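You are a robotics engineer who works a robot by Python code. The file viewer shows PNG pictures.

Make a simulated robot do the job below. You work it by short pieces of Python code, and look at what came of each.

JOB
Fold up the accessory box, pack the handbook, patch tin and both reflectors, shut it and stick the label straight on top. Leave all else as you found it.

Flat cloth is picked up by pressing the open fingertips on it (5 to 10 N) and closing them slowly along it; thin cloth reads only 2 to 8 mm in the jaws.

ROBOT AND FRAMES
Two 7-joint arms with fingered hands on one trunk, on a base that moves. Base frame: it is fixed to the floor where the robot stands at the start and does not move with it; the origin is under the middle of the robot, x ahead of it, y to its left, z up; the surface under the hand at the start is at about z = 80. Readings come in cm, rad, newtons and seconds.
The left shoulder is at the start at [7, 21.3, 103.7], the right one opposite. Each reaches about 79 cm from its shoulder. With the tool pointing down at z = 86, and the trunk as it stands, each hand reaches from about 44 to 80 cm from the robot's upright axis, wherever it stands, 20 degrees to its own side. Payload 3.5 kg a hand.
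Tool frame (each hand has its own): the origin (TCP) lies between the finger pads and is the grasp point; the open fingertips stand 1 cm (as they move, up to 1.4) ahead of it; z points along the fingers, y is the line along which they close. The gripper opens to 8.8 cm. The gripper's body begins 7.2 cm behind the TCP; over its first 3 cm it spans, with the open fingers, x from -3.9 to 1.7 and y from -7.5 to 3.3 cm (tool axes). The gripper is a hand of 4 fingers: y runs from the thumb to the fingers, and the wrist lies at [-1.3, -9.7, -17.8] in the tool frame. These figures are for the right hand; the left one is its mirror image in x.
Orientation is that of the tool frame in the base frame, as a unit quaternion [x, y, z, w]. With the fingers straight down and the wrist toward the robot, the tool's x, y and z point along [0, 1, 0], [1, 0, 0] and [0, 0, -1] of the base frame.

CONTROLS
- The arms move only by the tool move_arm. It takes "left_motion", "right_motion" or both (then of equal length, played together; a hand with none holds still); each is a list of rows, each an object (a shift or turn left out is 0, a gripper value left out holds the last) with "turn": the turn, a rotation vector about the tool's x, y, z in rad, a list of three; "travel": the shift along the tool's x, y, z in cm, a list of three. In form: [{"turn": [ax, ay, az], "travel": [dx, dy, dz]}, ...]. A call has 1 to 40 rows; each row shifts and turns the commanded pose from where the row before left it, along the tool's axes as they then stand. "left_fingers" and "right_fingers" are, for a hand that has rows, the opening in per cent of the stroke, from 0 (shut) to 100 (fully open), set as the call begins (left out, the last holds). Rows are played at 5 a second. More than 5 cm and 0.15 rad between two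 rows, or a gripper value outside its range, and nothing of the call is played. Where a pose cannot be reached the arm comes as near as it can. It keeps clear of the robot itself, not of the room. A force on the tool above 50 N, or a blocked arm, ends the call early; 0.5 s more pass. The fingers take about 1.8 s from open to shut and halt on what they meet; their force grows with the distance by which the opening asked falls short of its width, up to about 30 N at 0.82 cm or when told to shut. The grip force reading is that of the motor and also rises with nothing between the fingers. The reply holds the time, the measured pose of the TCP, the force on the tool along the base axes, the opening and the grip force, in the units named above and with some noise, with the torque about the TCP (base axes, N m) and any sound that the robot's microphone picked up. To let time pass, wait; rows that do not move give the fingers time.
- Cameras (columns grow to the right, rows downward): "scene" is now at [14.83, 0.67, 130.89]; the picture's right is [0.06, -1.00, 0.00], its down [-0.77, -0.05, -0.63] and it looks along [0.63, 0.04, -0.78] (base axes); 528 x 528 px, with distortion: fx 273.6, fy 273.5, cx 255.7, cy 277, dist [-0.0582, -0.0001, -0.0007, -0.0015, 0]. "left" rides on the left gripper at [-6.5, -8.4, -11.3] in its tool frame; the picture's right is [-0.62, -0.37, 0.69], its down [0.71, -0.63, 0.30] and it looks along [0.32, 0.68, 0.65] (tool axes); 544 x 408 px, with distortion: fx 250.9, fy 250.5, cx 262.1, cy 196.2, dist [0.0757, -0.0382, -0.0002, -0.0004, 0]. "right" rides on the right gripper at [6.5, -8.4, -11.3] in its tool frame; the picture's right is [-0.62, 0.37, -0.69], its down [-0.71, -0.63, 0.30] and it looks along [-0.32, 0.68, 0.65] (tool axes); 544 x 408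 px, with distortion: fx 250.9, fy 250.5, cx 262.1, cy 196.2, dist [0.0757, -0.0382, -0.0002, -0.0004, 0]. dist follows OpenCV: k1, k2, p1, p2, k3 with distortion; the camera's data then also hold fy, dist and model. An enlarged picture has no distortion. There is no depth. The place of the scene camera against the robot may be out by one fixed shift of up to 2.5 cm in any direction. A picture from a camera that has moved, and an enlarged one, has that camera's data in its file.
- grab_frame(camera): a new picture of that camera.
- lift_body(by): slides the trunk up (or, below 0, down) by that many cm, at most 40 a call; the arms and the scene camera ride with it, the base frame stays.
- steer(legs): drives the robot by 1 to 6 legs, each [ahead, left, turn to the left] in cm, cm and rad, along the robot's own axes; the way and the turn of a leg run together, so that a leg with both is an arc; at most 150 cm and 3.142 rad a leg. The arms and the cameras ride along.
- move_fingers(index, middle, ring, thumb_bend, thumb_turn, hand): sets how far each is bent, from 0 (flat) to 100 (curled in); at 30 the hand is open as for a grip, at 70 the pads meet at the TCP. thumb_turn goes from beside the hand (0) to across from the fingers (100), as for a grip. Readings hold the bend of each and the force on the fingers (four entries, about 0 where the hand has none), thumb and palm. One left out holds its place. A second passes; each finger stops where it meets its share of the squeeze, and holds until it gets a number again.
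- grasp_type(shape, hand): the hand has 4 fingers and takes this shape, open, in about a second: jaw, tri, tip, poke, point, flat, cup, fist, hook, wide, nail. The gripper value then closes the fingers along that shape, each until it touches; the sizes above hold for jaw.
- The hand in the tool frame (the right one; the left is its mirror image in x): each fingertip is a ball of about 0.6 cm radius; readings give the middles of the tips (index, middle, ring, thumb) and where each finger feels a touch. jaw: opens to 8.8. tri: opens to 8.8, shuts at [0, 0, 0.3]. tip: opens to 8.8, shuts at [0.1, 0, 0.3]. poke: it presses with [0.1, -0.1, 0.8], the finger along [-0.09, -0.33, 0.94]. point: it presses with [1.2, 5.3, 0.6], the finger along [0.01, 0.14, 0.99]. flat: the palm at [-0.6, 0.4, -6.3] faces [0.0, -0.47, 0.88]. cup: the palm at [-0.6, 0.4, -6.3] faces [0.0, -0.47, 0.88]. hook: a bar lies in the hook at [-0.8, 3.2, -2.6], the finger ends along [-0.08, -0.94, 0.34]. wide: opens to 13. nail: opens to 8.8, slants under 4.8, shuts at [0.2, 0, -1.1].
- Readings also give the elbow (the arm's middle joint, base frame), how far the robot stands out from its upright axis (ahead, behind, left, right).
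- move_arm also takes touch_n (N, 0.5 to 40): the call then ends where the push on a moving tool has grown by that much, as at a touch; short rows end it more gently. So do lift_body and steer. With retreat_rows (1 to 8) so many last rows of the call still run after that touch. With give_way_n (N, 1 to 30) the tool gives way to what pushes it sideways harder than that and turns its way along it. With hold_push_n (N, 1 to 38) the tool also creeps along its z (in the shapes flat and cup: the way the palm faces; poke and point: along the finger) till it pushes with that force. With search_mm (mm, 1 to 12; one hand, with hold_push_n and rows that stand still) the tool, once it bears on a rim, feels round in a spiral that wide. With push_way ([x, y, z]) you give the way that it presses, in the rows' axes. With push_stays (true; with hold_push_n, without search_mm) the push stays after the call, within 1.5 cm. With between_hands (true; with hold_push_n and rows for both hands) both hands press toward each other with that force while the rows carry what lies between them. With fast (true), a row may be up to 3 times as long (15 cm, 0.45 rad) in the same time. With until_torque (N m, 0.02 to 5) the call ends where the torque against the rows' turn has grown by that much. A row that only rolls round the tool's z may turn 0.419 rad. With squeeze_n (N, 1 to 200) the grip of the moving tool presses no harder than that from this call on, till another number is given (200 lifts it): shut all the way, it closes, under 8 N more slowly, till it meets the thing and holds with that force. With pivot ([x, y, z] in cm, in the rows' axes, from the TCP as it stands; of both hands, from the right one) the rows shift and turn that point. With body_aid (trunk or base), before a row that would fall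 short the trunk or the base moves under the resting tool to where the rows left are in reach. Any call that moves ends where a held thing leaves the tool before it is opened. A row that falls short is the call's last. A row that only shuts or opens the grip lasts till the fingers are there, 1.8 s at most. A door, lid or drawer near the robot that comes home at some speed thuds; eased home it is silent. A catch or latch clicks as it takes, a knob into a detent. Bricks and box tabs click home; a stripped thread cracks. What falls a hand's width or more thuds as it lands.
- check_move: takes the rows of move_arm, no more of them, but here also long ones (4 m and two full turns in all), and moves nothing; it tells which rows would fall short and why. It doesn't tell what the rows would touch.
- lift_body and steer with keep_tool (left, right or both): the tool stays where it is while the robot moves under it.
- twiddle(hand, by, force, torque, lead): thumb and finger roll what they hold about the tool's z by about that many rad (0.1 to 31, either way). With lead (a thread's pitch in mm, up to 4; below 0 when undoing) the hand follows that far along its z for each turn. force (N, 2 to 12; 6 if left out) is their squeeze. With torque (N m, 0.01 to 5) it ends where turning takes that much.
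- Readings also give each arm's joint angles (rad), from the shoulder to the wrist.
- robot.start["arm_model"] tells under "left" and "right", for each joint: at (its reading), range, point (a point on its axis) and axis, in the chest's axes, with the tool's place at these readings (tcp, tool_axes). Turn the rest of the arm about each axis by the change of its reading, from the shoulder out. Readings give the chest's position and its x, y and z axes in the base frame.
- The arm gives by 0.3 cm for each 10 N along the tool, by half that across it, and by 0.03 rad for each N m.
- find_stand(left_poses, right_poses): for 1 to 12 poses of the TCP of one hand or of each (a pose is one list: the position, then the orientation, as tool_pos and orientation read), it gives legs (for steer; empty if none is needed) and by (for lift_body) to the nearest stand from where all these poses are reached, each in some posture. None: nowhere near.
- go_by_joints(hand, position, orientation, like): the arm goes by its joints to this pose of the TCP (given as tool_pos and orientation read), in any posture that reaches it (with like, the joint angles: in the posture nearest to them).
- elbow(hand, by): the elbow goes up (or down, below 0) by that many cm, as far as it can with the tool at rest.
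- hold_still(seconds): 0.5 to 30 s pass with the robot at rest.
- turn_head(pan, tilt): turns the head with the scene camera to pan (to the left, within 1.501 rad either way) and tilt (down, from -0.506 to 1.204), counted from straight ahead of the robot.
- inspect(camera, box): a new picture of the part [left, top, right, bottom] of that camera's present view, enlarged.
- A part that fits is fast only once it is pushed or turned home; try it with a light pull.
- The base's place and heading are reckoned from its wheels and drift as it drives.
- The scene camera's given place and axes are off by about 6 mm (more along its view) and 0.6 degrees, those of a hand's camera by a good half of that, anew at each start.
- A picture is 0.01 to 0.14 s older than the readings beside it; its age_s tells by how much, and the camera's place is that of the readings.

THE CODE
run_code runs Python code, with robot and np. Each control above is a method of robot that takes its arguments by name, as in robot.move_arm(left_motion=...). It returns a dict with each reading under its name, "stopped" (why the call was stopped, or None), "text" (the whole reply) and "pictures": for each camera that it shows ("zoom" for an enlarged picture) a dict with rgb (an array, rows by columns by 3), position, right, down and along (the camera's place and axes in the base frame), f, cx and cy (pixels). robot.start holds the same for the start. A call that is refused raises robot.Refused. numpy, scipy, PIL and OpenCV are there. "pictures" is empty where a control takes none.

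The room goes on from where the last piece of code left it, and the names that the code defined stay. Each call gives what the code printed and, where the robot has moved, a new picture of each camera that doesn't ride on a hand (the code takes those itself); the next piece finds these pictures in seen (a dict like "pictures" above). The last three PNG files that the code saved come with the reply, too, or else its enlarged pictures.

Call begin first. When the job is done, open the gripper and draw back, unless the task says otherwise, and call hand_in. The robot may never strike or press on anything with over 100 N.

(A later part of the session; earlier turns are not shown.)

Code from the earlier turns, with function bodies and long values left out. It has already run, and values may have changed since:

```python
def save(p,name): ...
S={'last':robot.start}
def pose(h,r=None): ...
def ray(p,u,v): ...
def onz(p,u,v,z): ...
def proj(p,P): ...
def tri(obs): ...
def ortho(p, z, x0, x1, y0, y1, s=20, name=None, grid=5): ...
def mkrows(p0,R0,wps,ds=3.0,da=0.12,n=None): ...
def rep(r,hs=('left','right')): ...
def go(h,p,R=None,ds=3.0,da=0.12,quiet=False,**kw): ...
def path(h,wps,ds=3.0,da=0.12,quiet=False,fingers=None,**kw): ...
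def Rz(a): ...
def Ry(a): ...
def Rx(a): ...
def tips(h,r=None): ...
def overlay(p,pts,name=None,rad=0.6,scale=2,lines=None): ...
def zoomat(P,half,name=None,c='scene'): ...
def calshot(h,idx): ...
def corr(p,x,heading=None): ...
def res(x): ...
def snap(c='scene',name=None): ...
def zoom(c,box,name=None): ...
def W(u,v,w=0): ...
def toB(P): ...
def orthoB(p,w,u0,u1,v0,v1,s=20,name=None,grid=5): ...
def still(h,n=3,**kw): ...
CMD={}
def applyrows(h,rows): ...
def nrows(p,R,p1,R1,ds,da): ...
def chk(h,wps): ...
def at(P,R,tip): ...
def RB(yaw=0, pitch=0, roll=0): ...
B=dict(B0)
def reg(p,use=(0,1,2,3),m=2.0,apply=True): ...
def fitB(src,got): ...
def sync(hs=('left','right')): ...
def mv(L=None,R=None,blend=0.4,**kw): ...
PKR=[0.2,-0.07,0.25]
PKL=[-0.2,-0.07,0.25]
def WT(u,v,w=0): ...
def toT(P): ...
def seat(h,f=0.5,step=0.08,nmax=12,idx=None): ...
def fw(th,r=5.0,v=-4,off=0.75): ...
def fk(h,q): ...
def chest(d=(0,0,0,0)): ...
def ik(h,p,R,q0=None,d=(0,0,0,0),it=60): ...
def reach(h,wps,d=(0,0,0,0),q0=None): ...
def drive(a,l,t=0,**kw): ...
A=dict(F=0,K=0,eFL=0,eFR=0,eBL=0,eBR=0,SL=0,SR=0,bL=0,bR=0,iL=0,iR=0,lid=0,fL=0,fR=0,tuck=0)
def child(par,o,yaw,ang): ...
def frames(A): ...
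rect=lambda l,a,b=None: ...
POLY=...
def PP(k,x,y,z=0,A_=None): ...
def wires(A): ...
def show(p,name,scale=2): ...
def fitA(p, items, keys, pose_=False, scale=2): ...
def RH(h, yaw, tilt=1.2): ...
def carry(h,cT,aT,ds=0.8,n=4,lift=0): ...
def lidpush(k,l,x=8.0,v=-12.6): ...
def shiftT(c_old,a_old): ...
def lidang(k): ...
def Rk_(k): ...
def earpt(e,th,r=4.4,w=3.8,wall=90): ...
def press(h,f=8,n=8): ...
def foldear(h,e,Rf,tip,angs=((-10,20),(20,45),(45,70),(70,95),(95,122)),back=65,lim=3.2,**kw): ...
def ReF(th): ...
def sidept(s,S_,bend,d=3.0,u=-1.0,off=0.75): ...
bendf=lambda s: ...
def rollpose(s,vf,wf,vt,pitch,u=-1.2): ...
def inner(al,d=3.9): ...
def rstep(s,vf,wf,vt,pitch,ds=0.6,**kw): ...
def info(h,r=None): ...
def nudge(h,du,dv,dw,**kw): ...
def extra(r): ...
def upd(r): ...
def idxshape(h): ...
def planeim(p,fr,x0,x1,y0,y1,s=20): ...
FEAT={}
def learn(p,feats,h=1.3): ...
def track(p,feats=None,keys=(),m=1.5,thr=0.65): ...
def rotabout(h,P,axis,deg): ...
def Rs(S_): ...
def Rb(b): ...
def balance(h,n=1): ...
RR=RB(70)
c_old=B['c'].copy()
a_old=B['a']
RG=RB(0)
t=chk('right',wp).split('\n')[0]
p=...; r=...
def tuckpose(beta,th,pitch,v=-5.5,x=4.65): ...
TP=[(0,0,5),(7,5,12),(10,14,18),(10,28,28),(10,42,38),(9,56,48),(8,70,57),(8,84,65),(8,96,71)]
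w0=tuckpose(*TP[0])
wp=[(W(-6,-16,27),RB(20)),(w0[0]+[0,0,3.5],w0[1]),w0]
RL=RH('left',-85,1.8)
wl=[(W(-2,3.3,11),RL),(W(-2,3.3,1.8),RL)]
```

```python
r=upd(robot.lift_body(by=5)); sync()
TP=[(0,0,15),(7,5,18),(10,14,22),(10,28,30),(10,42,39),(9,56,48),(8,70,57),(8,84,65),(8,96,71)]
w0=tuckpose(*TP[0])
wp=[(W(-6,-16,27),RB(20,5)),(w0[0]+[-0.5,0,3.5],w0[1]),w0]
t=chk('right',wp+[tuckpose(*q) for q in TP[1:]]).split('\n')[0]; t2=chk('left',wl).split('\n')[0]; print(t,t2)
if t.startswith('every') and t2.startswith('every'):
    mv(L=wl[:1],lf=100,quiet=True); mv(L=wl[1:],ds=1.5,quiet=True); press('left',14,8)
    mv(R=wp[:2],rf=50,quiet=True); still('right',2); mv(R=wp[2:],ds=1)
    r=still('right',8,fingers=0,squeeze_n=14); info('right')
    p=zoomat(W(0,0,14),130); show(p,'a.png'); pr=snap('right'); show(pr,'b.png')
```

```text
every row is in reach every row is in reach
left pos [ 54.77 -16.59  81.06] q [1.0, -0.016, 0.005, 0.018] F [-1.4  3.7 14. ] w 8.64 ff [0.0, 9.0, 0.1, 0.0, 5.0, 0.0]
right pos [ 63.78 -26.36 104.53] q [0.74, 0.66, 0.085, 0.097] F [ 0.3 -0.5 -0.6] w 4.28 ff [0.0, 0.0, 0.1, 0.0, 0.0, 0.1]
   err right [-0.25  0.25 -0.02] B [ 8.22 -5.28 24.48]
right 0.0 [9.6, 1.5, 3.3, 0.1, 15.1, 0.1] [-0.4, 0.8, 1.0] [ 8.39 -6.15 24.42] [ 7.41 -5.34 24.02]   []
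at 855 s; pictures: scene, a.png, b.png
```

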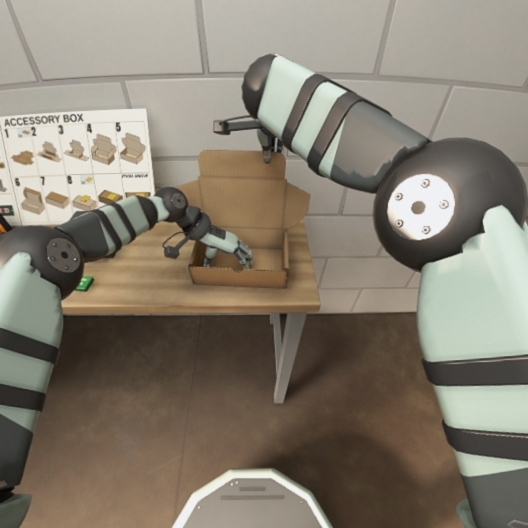

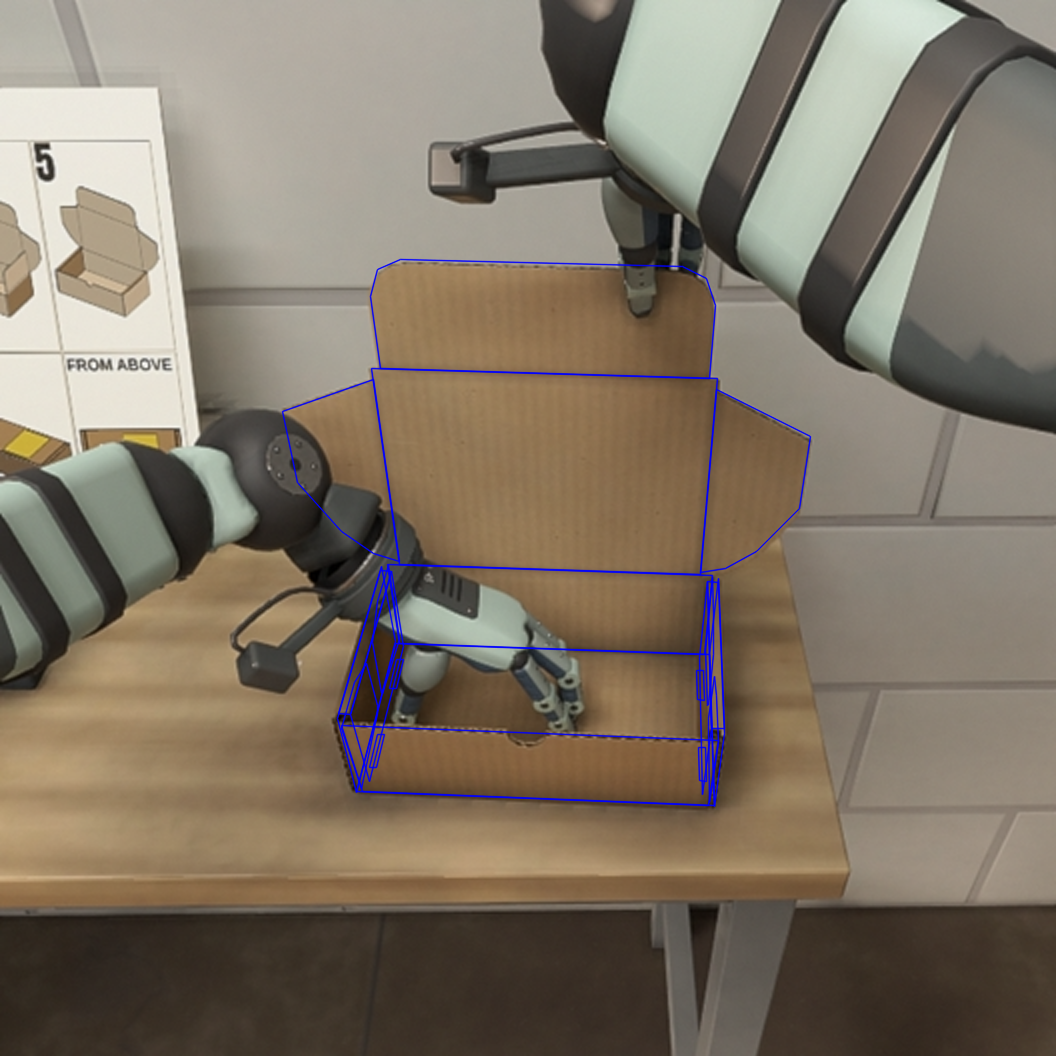

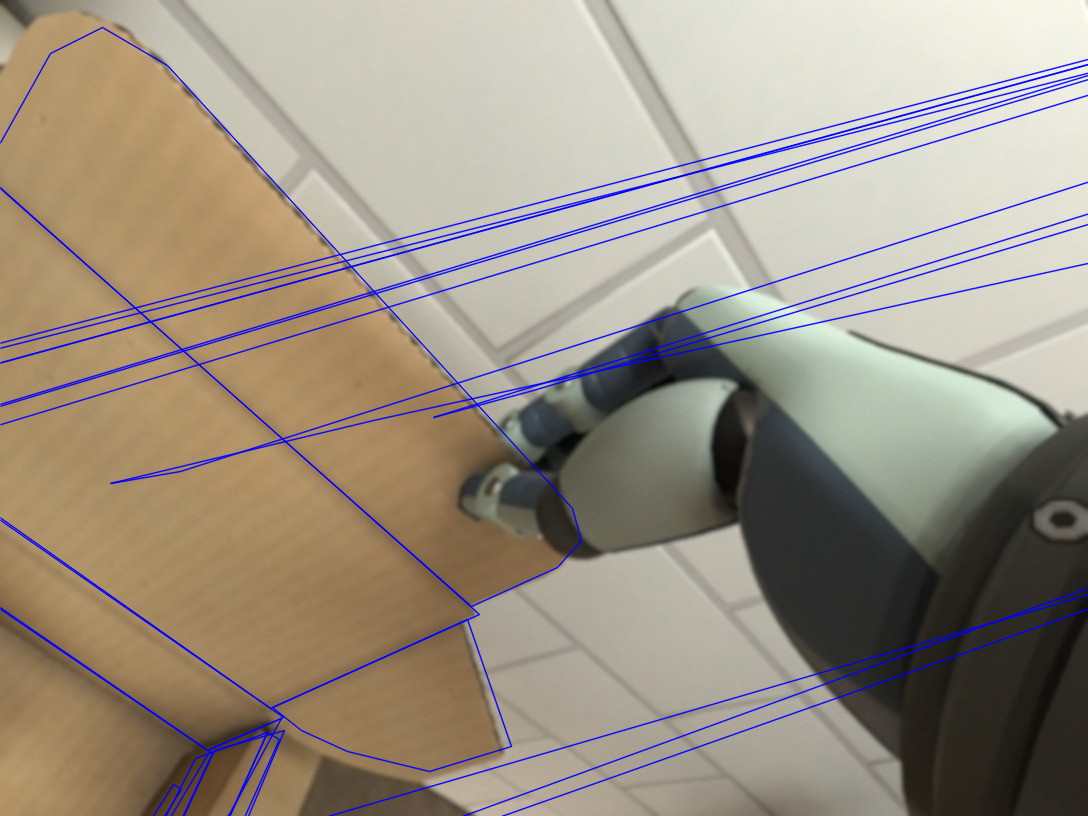

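```python
def wires(A):
    f=frames(A); L=[]
    for k,P in POLY.items():
        if k in ('eFL','eFR','eBL','eBR'): continue
        R,t=f[k]; P=np.vstack([P,P[:1]]); L.append(t+np.c_[P,np.zeros(len(P))]@R.T)
    return L
def show(p,name,scale=2):
    Ls=[]
    for L in wires(A):
        for a,b in zip(L[:-1],L[1:]):
            Q=a+(b-a)*np.linspace(0,1,12)[:,None]; D=Q-p['position']; z=D@p['along']
            ok=z>0.5*np.linalg.norm(D,axis=1)
            if ok.sum()>1: Ls.append(Q[ok])
    overlay(p,None,name,scale=scale,lines=Ls)
for a,b in zip(TP[:4],TP[1:5]):
    w=[tuckpose(*(np.array(a)+(np.array(b)-a)*s)) for s in (1/3,2/3,1)]
    r=mv(R=w,ds=0.7,da=0.06,quiet=True,blend=0); print(b); info('right')
    if r['stopped'] or np.linalg.norm(r['right_contact_force'])>14: break
A['K']=85.5; A['lid']=b[0]; A['tuck']=b[1]
p=zoomat(W(0,0,14),130); show(p,'a.png'); pr=snap('right'); show(pr,'b.png')
```

```text
(7, 5, 18)
right 0.0 [6.9, 2.2, 5.1, 0.0, 13.7, 0.0] [0.3, 1.2, 0.1] [ 6.21 -6.38 24.26] [ 5.08 -5.39 24.08]   []
(10, 14, 22)
right 0.0 [5.7, 2.4, 5.9, 0.0, 13.3, 0.0] [0.4, 2.7, 2.3] [ 4.71 -6.41 24.21] [ 3.72 -5.4  23.81]   []
(10, 28, 30)
right 0.0 [5.5, 2.7, 6.4, 0.0, 13.7, 0.1] [-1.5, 3.7, 5.3] [ 3.55 -6.3  23.99] [ 2.58 -5.44 23.49]   []
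(10, 42, 39)
right 0.0 [8.1, 2.9, 7.2, 0.1, 15.2, 0.1] [-2.4, 3.7, 11.2] [ 2.55 -6.28 23.67] [ 1.68 -5.43 23.01]   []
at 863 s; pictures: scene, a.png, b.png
```

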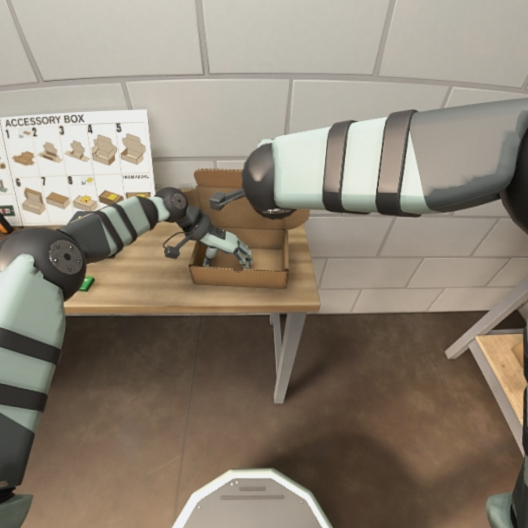

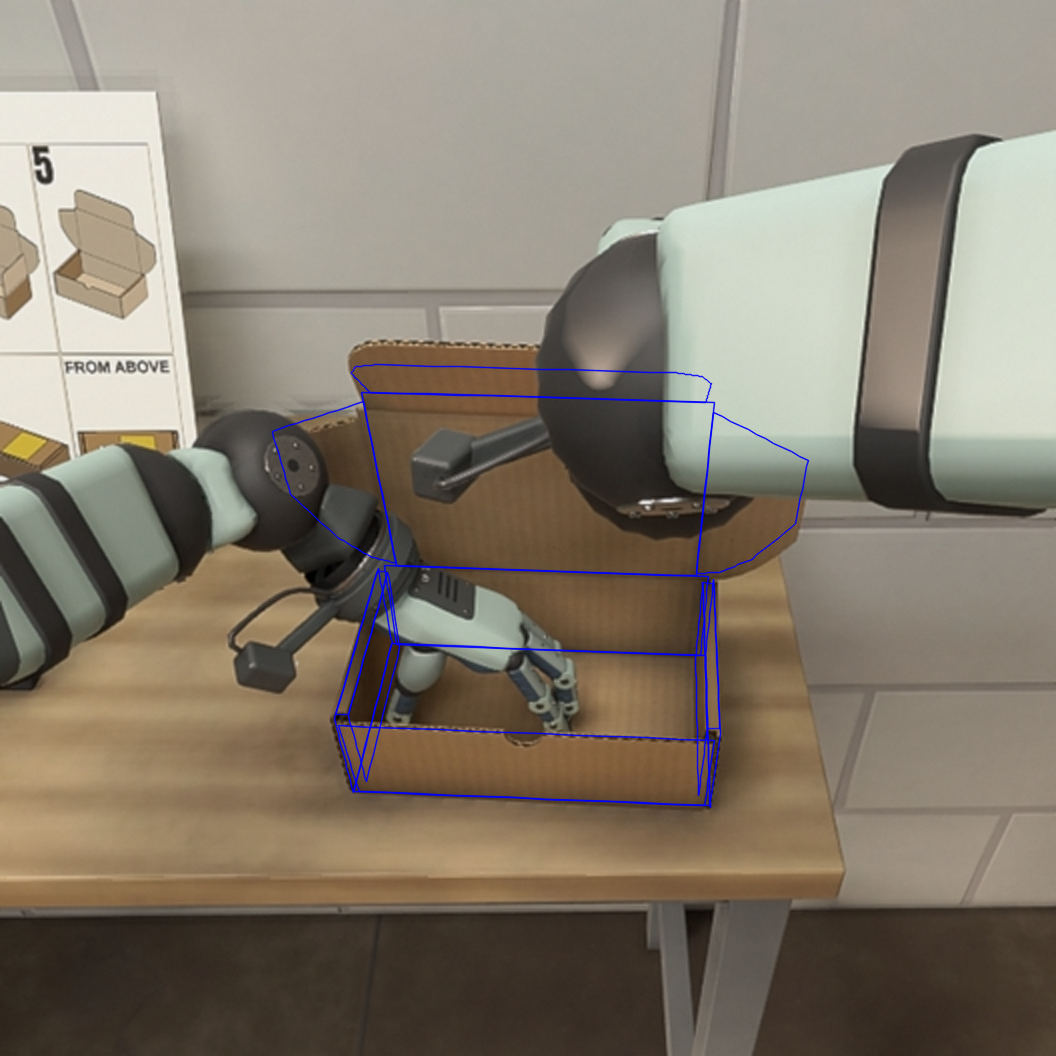

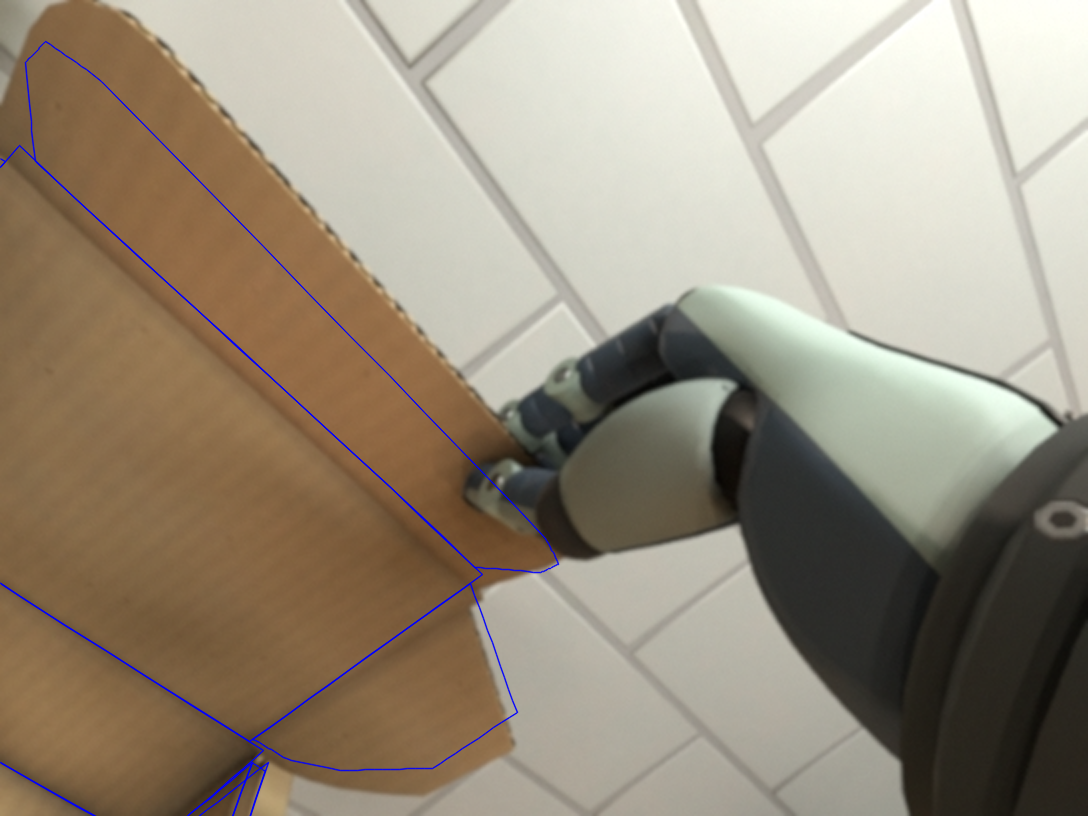

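```python
fitA(p,[('lid',13.03,9.75,357,408),('tuck',5.95,7.4,378,343),('tuck',5.95,0,527,347),('fR',5.6,10.4,806,476)],['K','lid','tuck'])
for q in ((10,44,50),(10,48,58),(10,54,62),(9,62,64)):
    r=mv(R=[tuckpose(*q)],ds=0.5,da=0.05,quiet=True,blend=0); print(q); info('right')
    if r['stopped'] or np.linalg.norm(r['right_contact_force'])>17: break
A['K']=85.5; A['lid']=q[0]; A['tuck']=q[1]
p=zoomat(W(0,0,14),130); show(p,'a.png'); pr=snap('right'); show(pr,'b.png')
```

```text
{'K': 80.2, 'lid': 23.0, 'tuck': 14.9} {'c': array([ 56.26, -20.13,  80.05]), 'a': np.float64(-6.88914389791007)} res 0.11
(10, 44, 50)
right 0.0 [9.4, 5.1, 2.7, 0.1, 13.6, 0.0] [-0.8, 2.0, 8.2] [ 2.36 -6.15 23.41] [ 1.71 -5.2  22.69]   []
(10, 48, 58)
right 0.0 [9.9, 5.1, 2.7, 0.0, 14.1, 0.0] [-2.1, 1.1, 6.6] [ 2.14 -6.48 23.05] [ 1.59 -5.32 22.19]   []
(10, 54, 62)
right 0.0 [10.7, 5.0, 2.3, 0.0, 13.5, 0.0] [-2.1, -0.6, 7.5] [ 2.03 -6.56 22.73] [ 1.35 -5.34 21.76]   []
(9, 62, 64)
right 0.0 [10.7, 4.6, 1.1, 0.0, 11.3, 0.0] [-2.3, 1.5, 6.9] [ 1.88 -6.35 22.19] [ 1.53 -5.4  21.3 ]   []
at 870 s; pictures: scene, a.png, b.png
```

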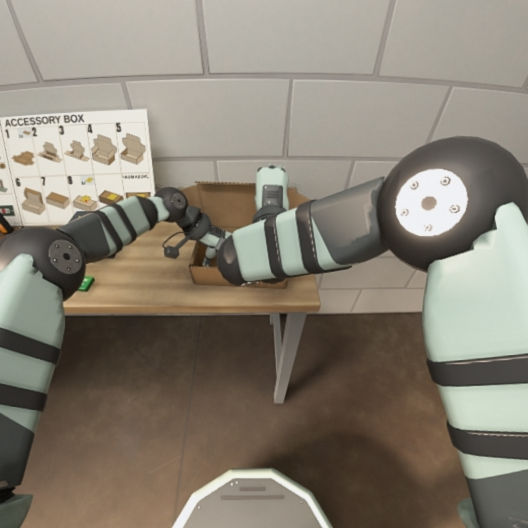

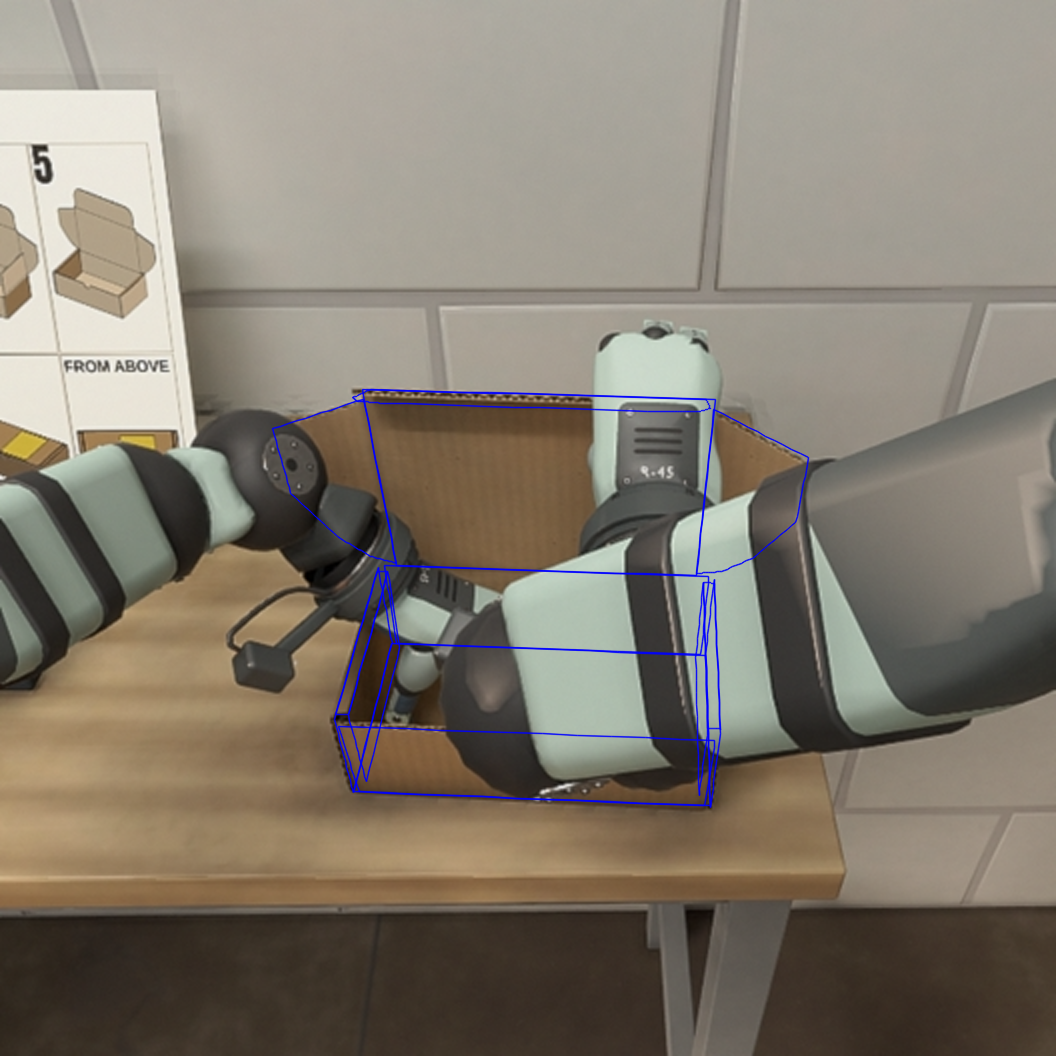

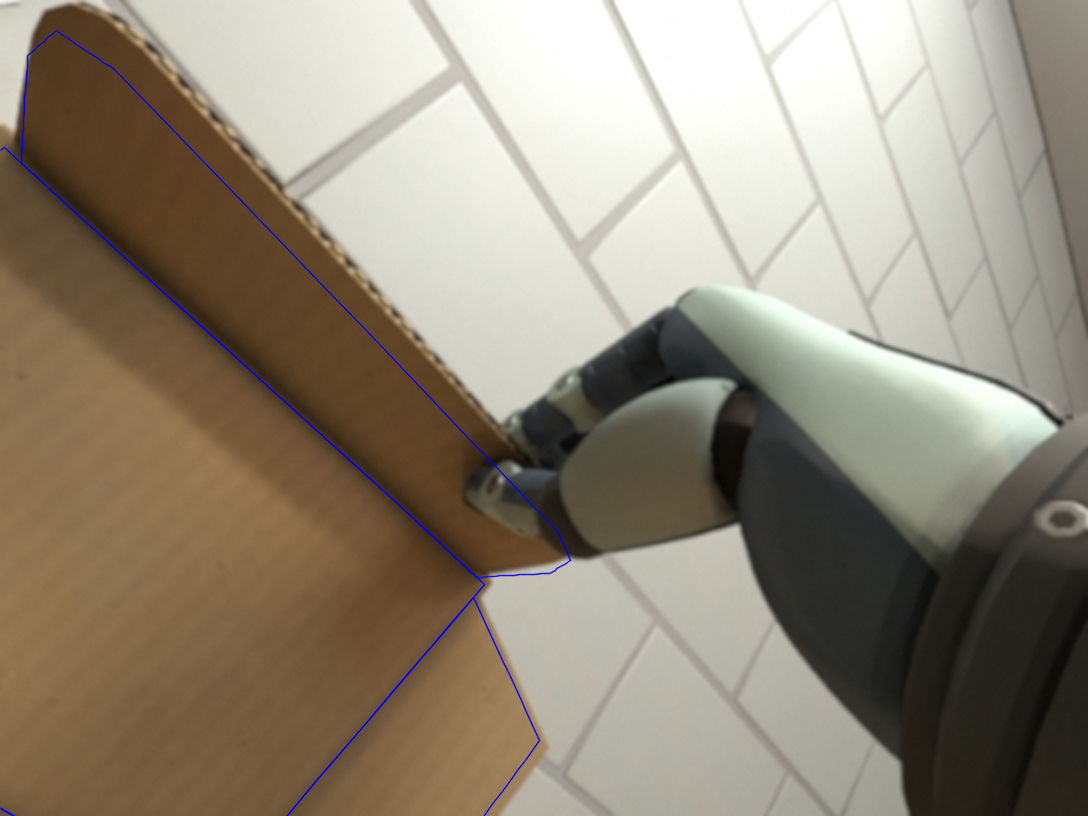

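```python
for q in ((9,72,67),(9,82,70),(9,92,72),(9,101,74)):
    r=mv(R=[tuckpose(*q)],ds=0.5,da=0.05,quiet=True,blend=0); print(q); info('right')
    if r['stopped'] or 'out of reach' in r['text'] or np.linalg.norm(r['right_contact_force'])>14: break
A['K']=85.5; A['lid']=q[0]; A['tuck']=q[1]
pr=snap('right'); show(pr,'b.png')
for q in ((7,90,72),(5,80,68),(3,70,64)):
    r=mv(R=[tuckpose(*q)],ds=0.5,da=0.05,quiet=True,blend=0); info('right')
r=still('right',6,fingers=45)
P,Rm=CMD['right']
mv(R=[(P-Rm[:,2]*5,Rm),(W(-8,-22,24),RB(30,25)),(W(-5,-26,16),RB(60,5))],quiet=True)
A['lid']=5; A['tuck']=68
p=zoomat(W(0,0,12),110); show(p,'a.png'); pr=snap('right'); show(pr,'c.png')
```

```text
(9, 72, 67)
right 0.0 [10.9, 4.8, 0.6, 0.1, 11.6, 0.1] [-1.6, 1.2, 5.3] [ 1.62 -6.26 21.23] [ 1.32 -5.31 20.33]   []
(9, 82, 70)
right 0.0 [12.8, 4.2, 0.1, 0.0, 11.9, 0.1] [-0.7, 0.5, 6.8] [ 1.42 -6.23 20.72] [ 1.   -5.28 19.59]  REACH []
right 0.0 [12.7, 4.0, 0.4, 0.0, 12.3, 0.1] [-1.4, 0.3, 5.3] [ 1.42 -6.31 20.62] [ 1.08 -5.33 19.54]  REACH []
right 0.0 [12.1, 3.8, 0.3, 0.0, 12.2, 0.1] [-0.9, 1.4, 3.7] [ 2.61 -6.45 20.77] [ 2.25 -5.48 19.69]   []
right 0.0 [10.5, 3.5, 0.5, 0.1, 12.3, 0.1] [0.8, 1.2, 2.1] [ 3.41 -6.55 21.46] [ 2.97 -5.57 20.41]   []
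at 886 s; pictures: scene, b.png, a.png, c.png
```

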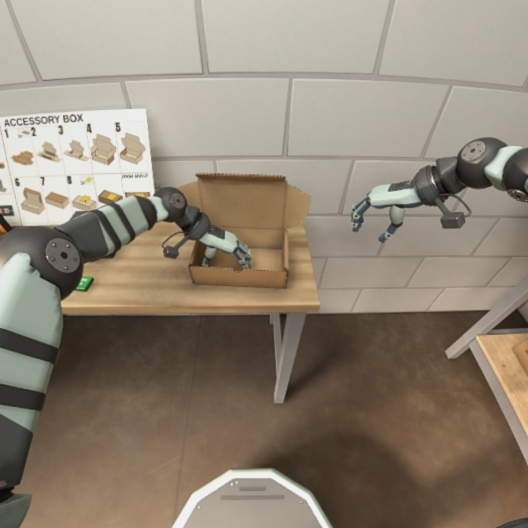

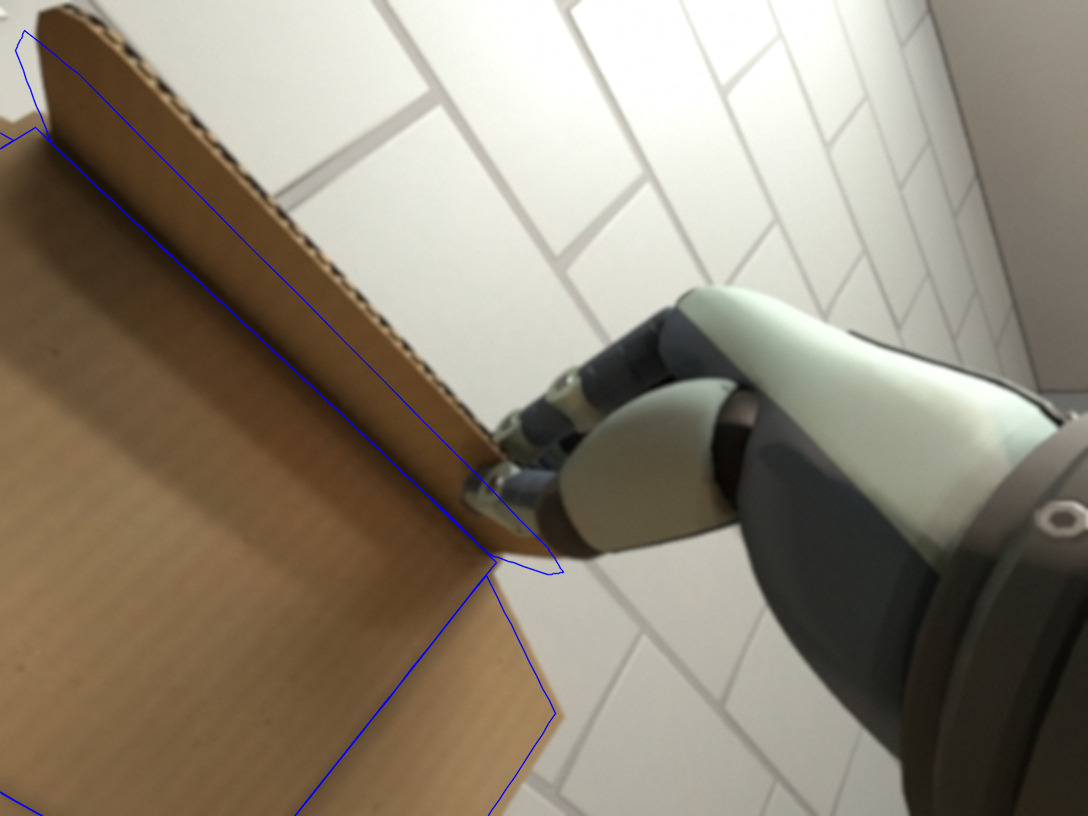

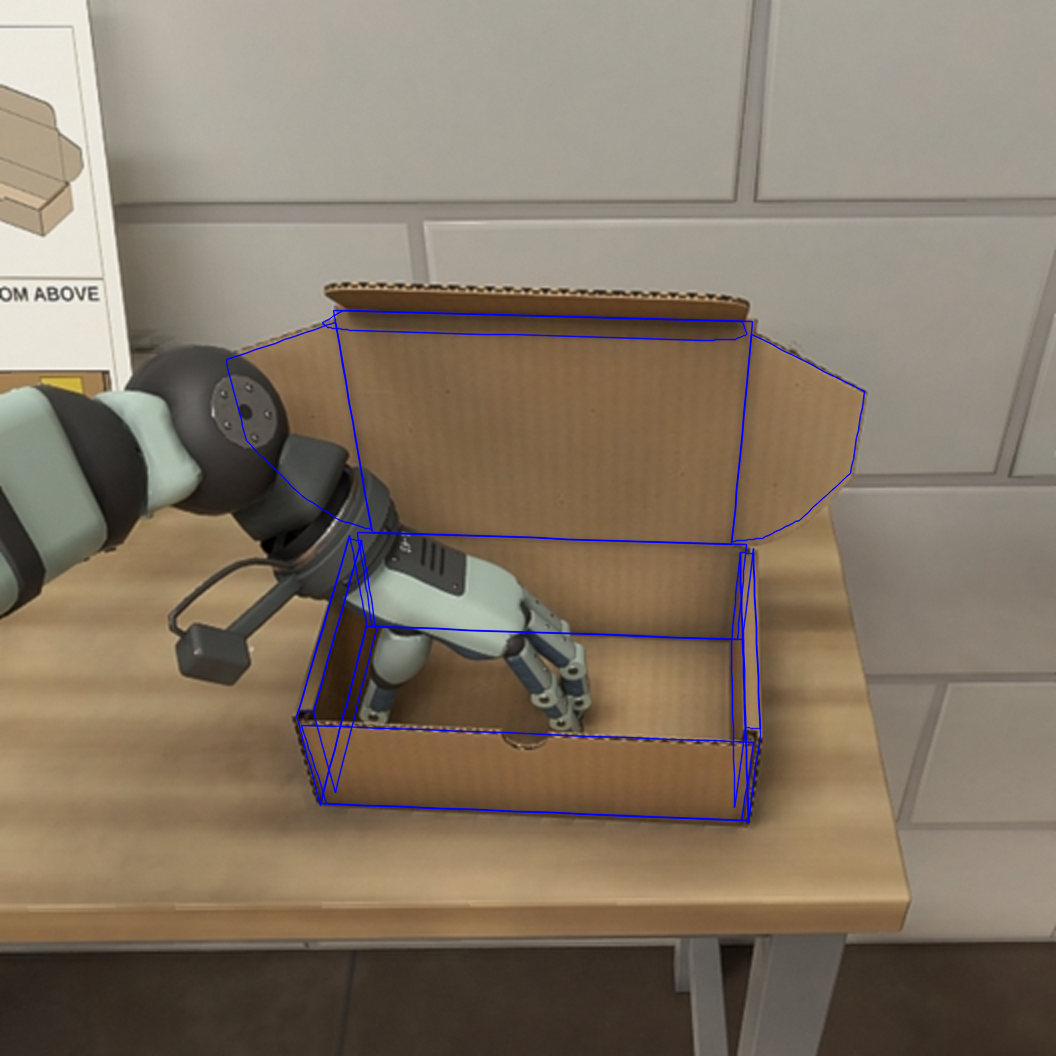

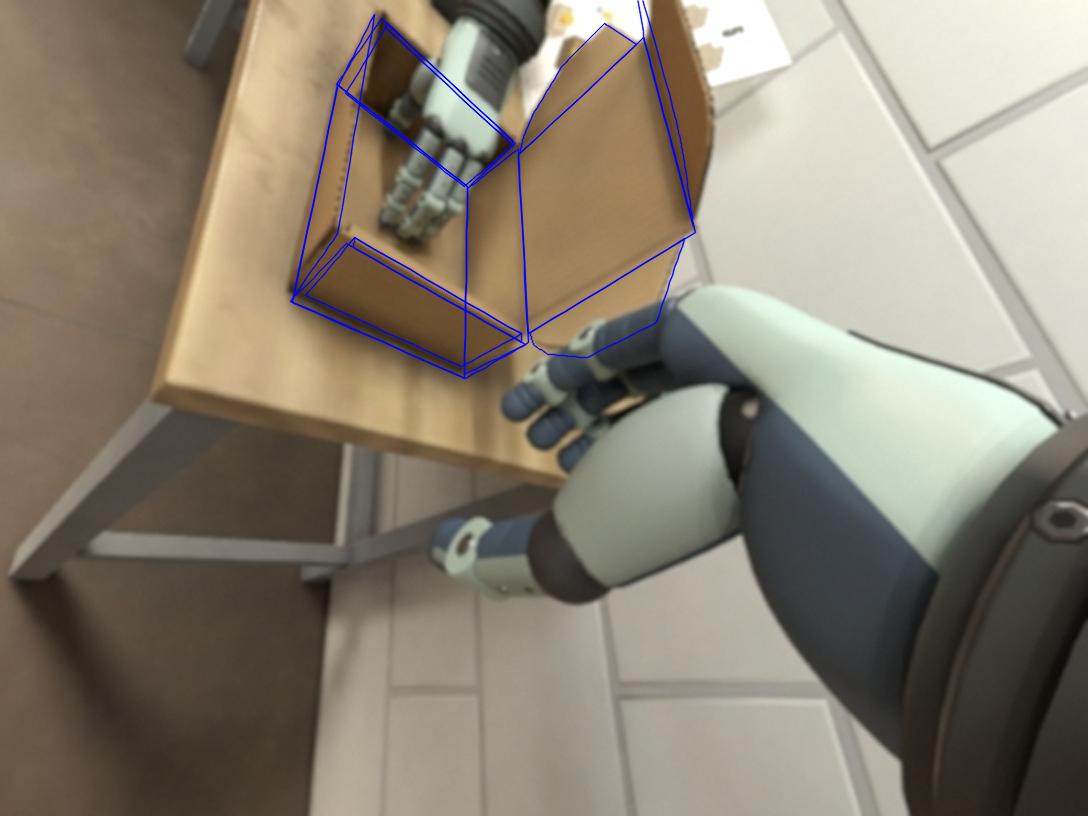

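```python
fitA(p,[('lid',13.03,9.75,332,311),('tuck',5.95,0,538,290),('fR',5.6,10.4,866,392),('K',6.45,0,553,541)],['K','lid','tuck'])
upd(robot.grasp_type(shape='poke',hand='right')); upd(robot.hold_still(seconds=1.5))
def tuckpush(beta,th,d=5.0,v=-4,off=0.75,R=None):
    A_=dict(A); A_['K']=85.5; A_['lid']=beta; A_['tuck']=th
    return at(PP('tuck',d,v,-off,A_),R if R is not None else RB(25,15),PKR)
TQ=[(5,30),(7,47),(14,56),(16,68),(15,80),(12,91),(10,101)]
wp=[(W(-3,-16,28),RB(35,12)),(tuckpush(5,30)[0]+[0,0,2],RB(25,15))]
t=chk('right',wp+[tuckpush(*q) for q in TQ]).split('\n')[0]; print(t)
if t.startswith('every'):
    mv(R=wp,quiet=True)
    for q in TQ[1:]:
        r=mv(R=[tuckpush(*q)],ds=0.5,quiet=True,blend=0); print(q,r['right_finger forces'],r['right_contact_force'],toB(tips('right')[0]))
        if r['stopped'] or np.linalg.norm(r['right_contact_force'])>10: break
    A['K']=85.5; A['lid']=q[0]; A['tuck']=q[1]
    p=zoomat(W(0,0,14),100); show(p,'a.png'); pr=snap('right'); show(pr,'b.png')
```

```text
{'K': 87.3, 'lid': 2.5, 'tuck': 51.3} {'c': array([ 56.26, -20.13,  80.05]), 'a': np.float64(-6.88914389791007)} res 0.39
every row is in reach
(7, 47) [0.0, 0.0, 0.0, 0.0, 0.1, 0.0] [-0.6, -0.8, 0.4] [ 3.45 -3.85 23.27]
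(14, 56) [1.1, 0.0, 0.0, 0.0, 0.0, 0.0] [0.8, -0.3, 0.9] [ 1.07 -3.92 21.98]
(16, 68) [1.8, 0.0, 0.0, 0.0, 0.1, 0.0] [0.5, 1.1, 2.0] [-0.02 -4.05 20.94]
(15, 80) [2.7, 0.0, 0.0, 0.0, 0.0, 0.0] [-0.3, -0.3, 3.0] [-0.22 -4.01 20.06]
(12, 91) [3.4, 0.0, 0.0, 0.0, 0.0, 0.0] [-0.6, -0.8, 4.4] [ 0.43 -3.97 19.39]
(10, 101) [4.0, 0.1, 0.0, 0.0, 0.0, 0.1] [-0.8, -1.2, 3.5] [ 0.97 -3.87 18.83]
at 903 s; pictures: scene, a.png, b.png
```

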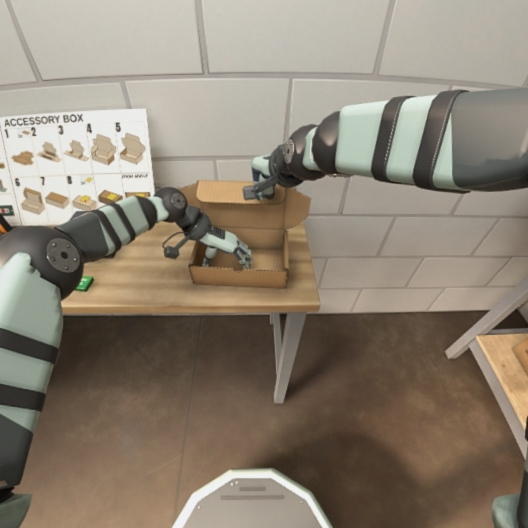

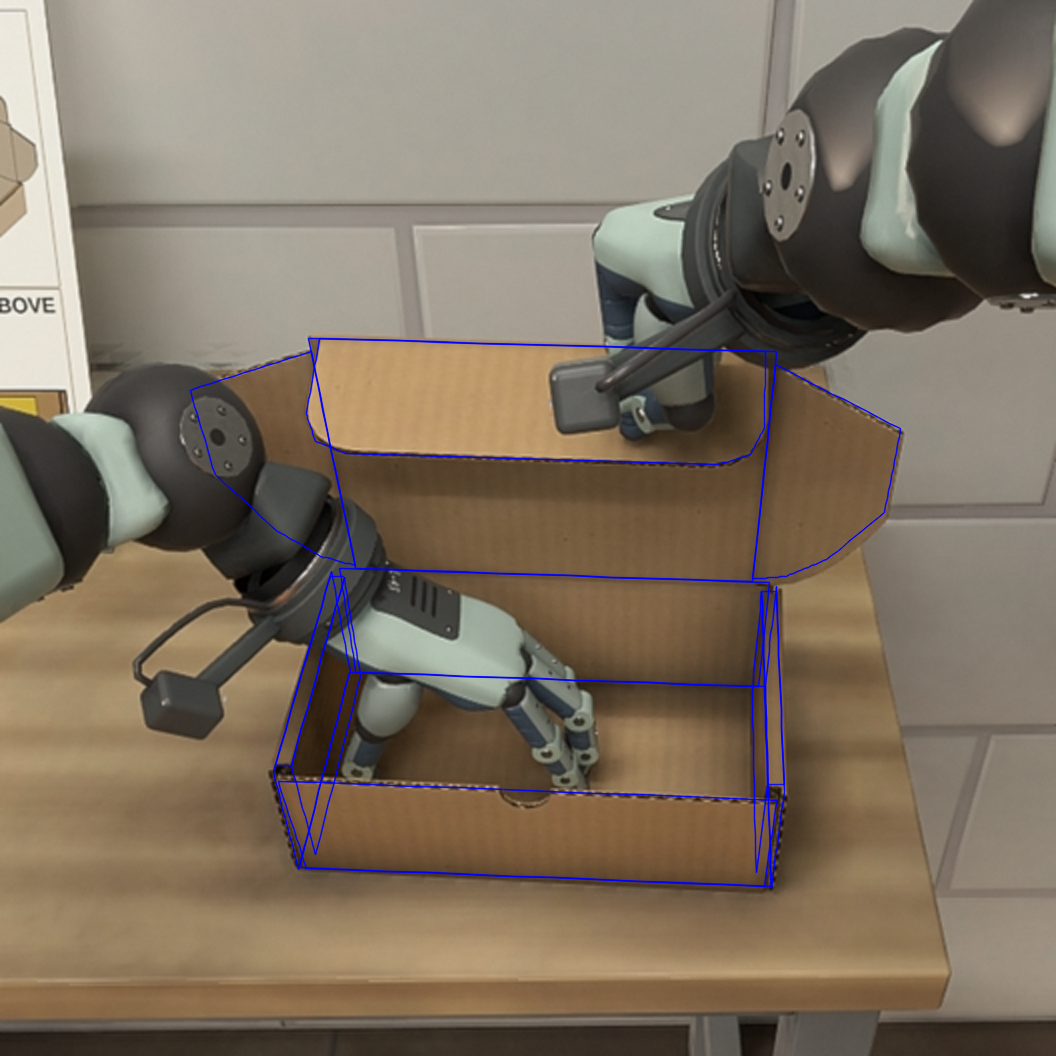

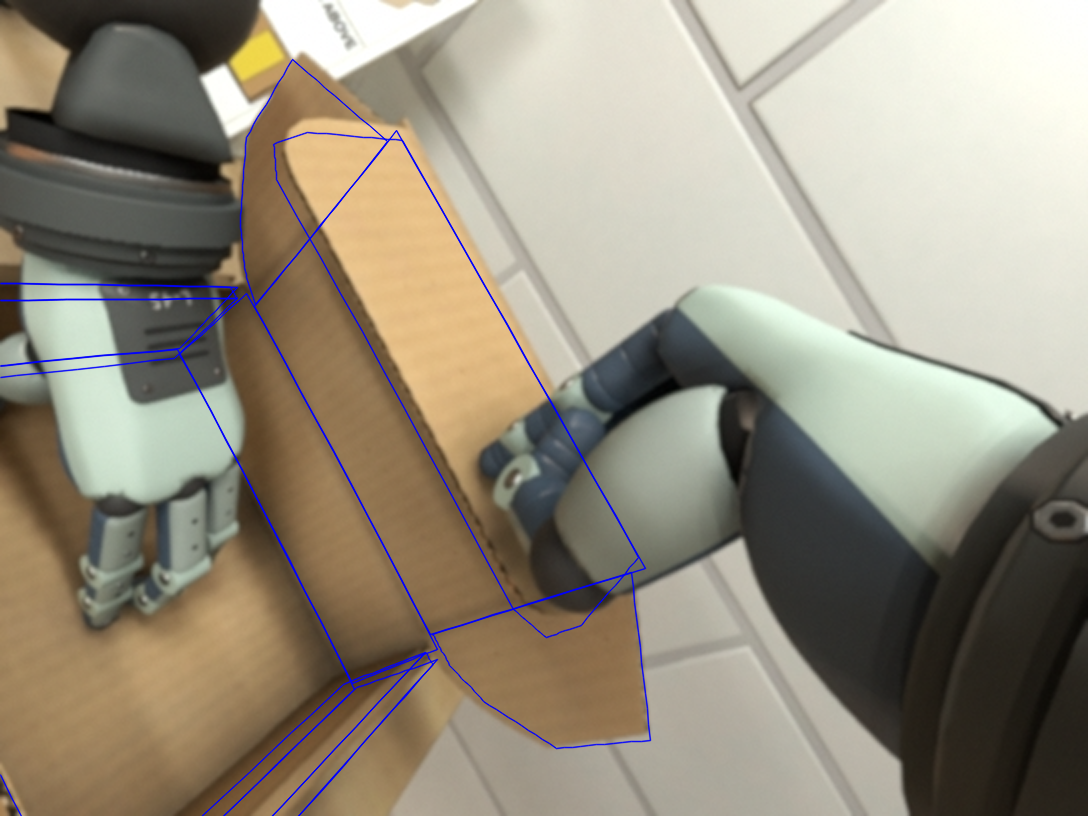

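```python
mv(R=[tuckpush(7,85),tuckpush(4,65),tuckpush(4,45),(W(-4,-18,28),RB(40,10)),(W(-14,-27,16),RB(70,5))],ds=1.5,quiet=True)
mv(L=[(CMD['left'][0]+[0,0,2],None),(W(-2.5,3.3,11),RL),(W(-16,22,14),RB(-60))],quiet=True)
IDX=idxshape('right')
r=upd(robot.steer(legs=[[13,-3,-0.03]])); print(r['robot x, y, heading'],r['stopped']); sync()
upd(robot.lift_body(by=-3)); sync()
c_old=B['c'].copy(); a_old=B['a']
A['lid']=4; A['tuck']=70
p=zoomat(W(0,0,10),135); track(p,thr=0.7); shiftT(c_old,a_old); show(p,'a.png')
```

```text
[[0.78, 5.89, -0.15], [-0.79, -0.63, -4.85], [-2.07, -0.81, -5.26], [1.01, 3.01, -2.86]] [21.0, 100.0, 100.0, 100.0, 92.0]
[5.49, -22.56, -0.093] None
F 5.9 0 0.86 -0.25 0.0 | F 0.3 10.4 0.9 -0.6 -0.05 | F 0.3 -10.4 0.94 -0.15 -0.1 | F 6.3 10.4 0.48 -0.85 1.1 | F 6.3 -10.4 0.84 -0.05 0.1 | 
{} {'c': array([ 56.09, -20.21,  80.05]), 'a': np.float64(-7.53026383167372)} res 0.12
at 927 s; pictures: scene, a.png
```

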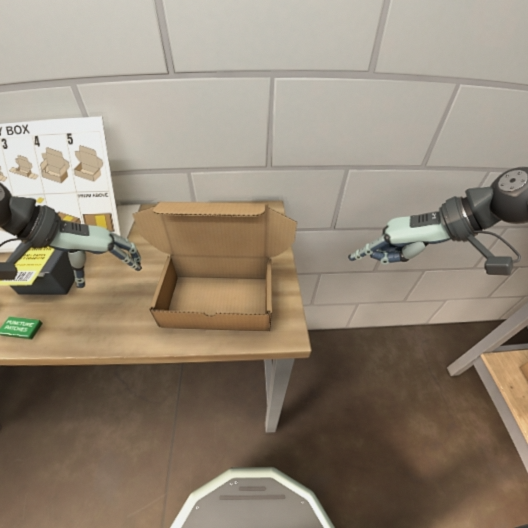

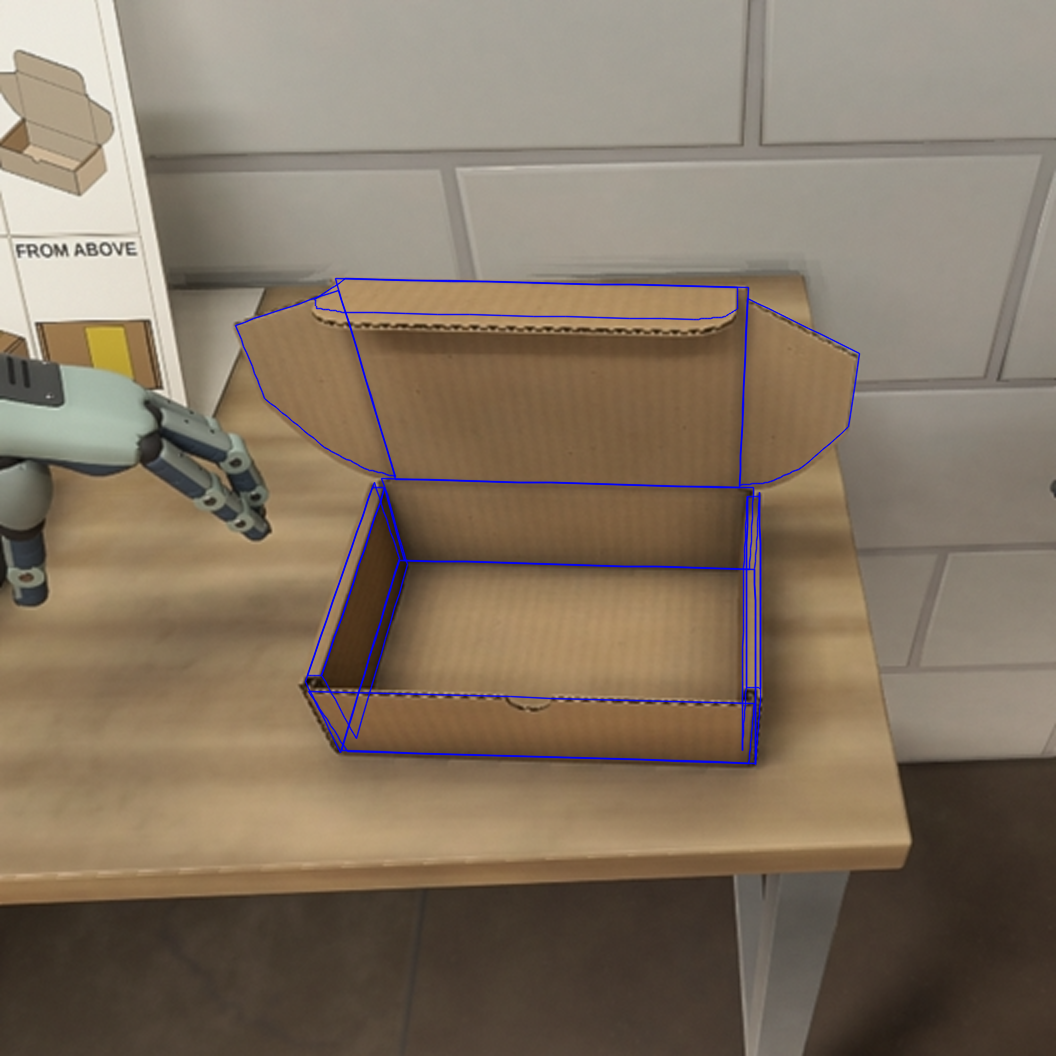

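```python
A['tuck']=76
upd(robot.move_fingers(thumb_bend=30,thumb_turn=50,index=0,hand='right')); upd(robot.move_fingers(index=0,hand='right')); IDX=idxshape('right')
RL=RH('left',-65,1.8)
wl=[(W(-7,14,9),RL),(W(-2.5,3.0,8.6),RL),(W(-2.2,3.0,1.8),RL)]
def flappt(s,phi,beta,r=4.7,x=5.9):
    A_=dict(A); A_['K']=85.5; A_['lid']=beta; A_['f'+s]=phi
    return PP('f'+s,r,x if s=='R' else -x,-0.75,A_)
FB=lambda ph: np.interp(ph,[0,15,35,55,75,95,130],[4,8,14,13,10,6,4])
def Rfl(ph): return RB(np.interp(ph,[0,70],[97,92]),12)
wp=[at(W(4,-21,12),RB(85,10),IDX),at(W(9,-17.5,12.3),RB(92,12),IDX),at(flappt('R',-8,4),Rfl(0),IDX)]
t=chk('right',wp+[at(flappt('R',q,FB(q)),Rfl(q),IDX) for q in (15,40,70,100,128)]).split('\n')[0]; t2=chk('left',wl).split('\n')[0]; print(t,t2)
if t.startswith('every') and t2.startswith('every'):
    mv(L=wl[:2],lf=100,quiet=True); mv(L=wl[2:],ds=1.5,quiet=True); press('left',14,8)
    mv(R=wp,ds=2,quiet=True)
    for a,b in ((0,25),(25,50),(50,75)):
        r=mv(R=[at(flappt('R',q,FB(q)),Rfl(q),IDX) for q in np.linspace(a,b,4)[1:]],ds=0.7,da=0.06,quiet=True,blend=0.2)
        print(b,r['right_finger forces'],r['right_contact_force'],toB(tips('right')[0]),r['stopped'],'reach' in r['text'])
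        if r['stopped'] or max(r['right_finger forces'])>5: break
    A['fR']=b; A['lid']=FB(b)
    p=zoomat(W(2,-4,12),110); show(p,'a.png'); pr=snap('right'); show(pr,'b.png')
```

```text
[[0.97, 8.21, -2.2], [-0.79, -0.63, -4.85], [-2.07, -0.81, -5.26], [1.01, 2.99, -2.89]] [0.0, 100.0, 100.0, 100.0, 93.0]
every row is in reach every row is in reach
left pos [ 54.28 -17.12  81.1 ] q [0.988, 0.152, 0.007, 0.02] F [-3.9  2.5 14.5] w 8.5 ff [0.0, 7.5, 0.0, 0.0, 7.1, 0.0]
25 [0.4, 0.0, 0.0, 0.1, 0.0, 0.1] [-0.1, -1.0, 1.0] [  5.56 -14.24  12.31] None False
50 [1.8, 0.1, 0.1, 0.0, 0.0, 0.1] [1.2, -1.6, 0.6] [  3.26 -13.58  11.36] None False
75 [2.0, 0.0, 0.1, 0.0, 0.1, 0.1] [1.2, -1.5, 0.6] [  2.37 -11.78  11.73] None False
at 952 s; pictures: scene, a.png, b.png
```

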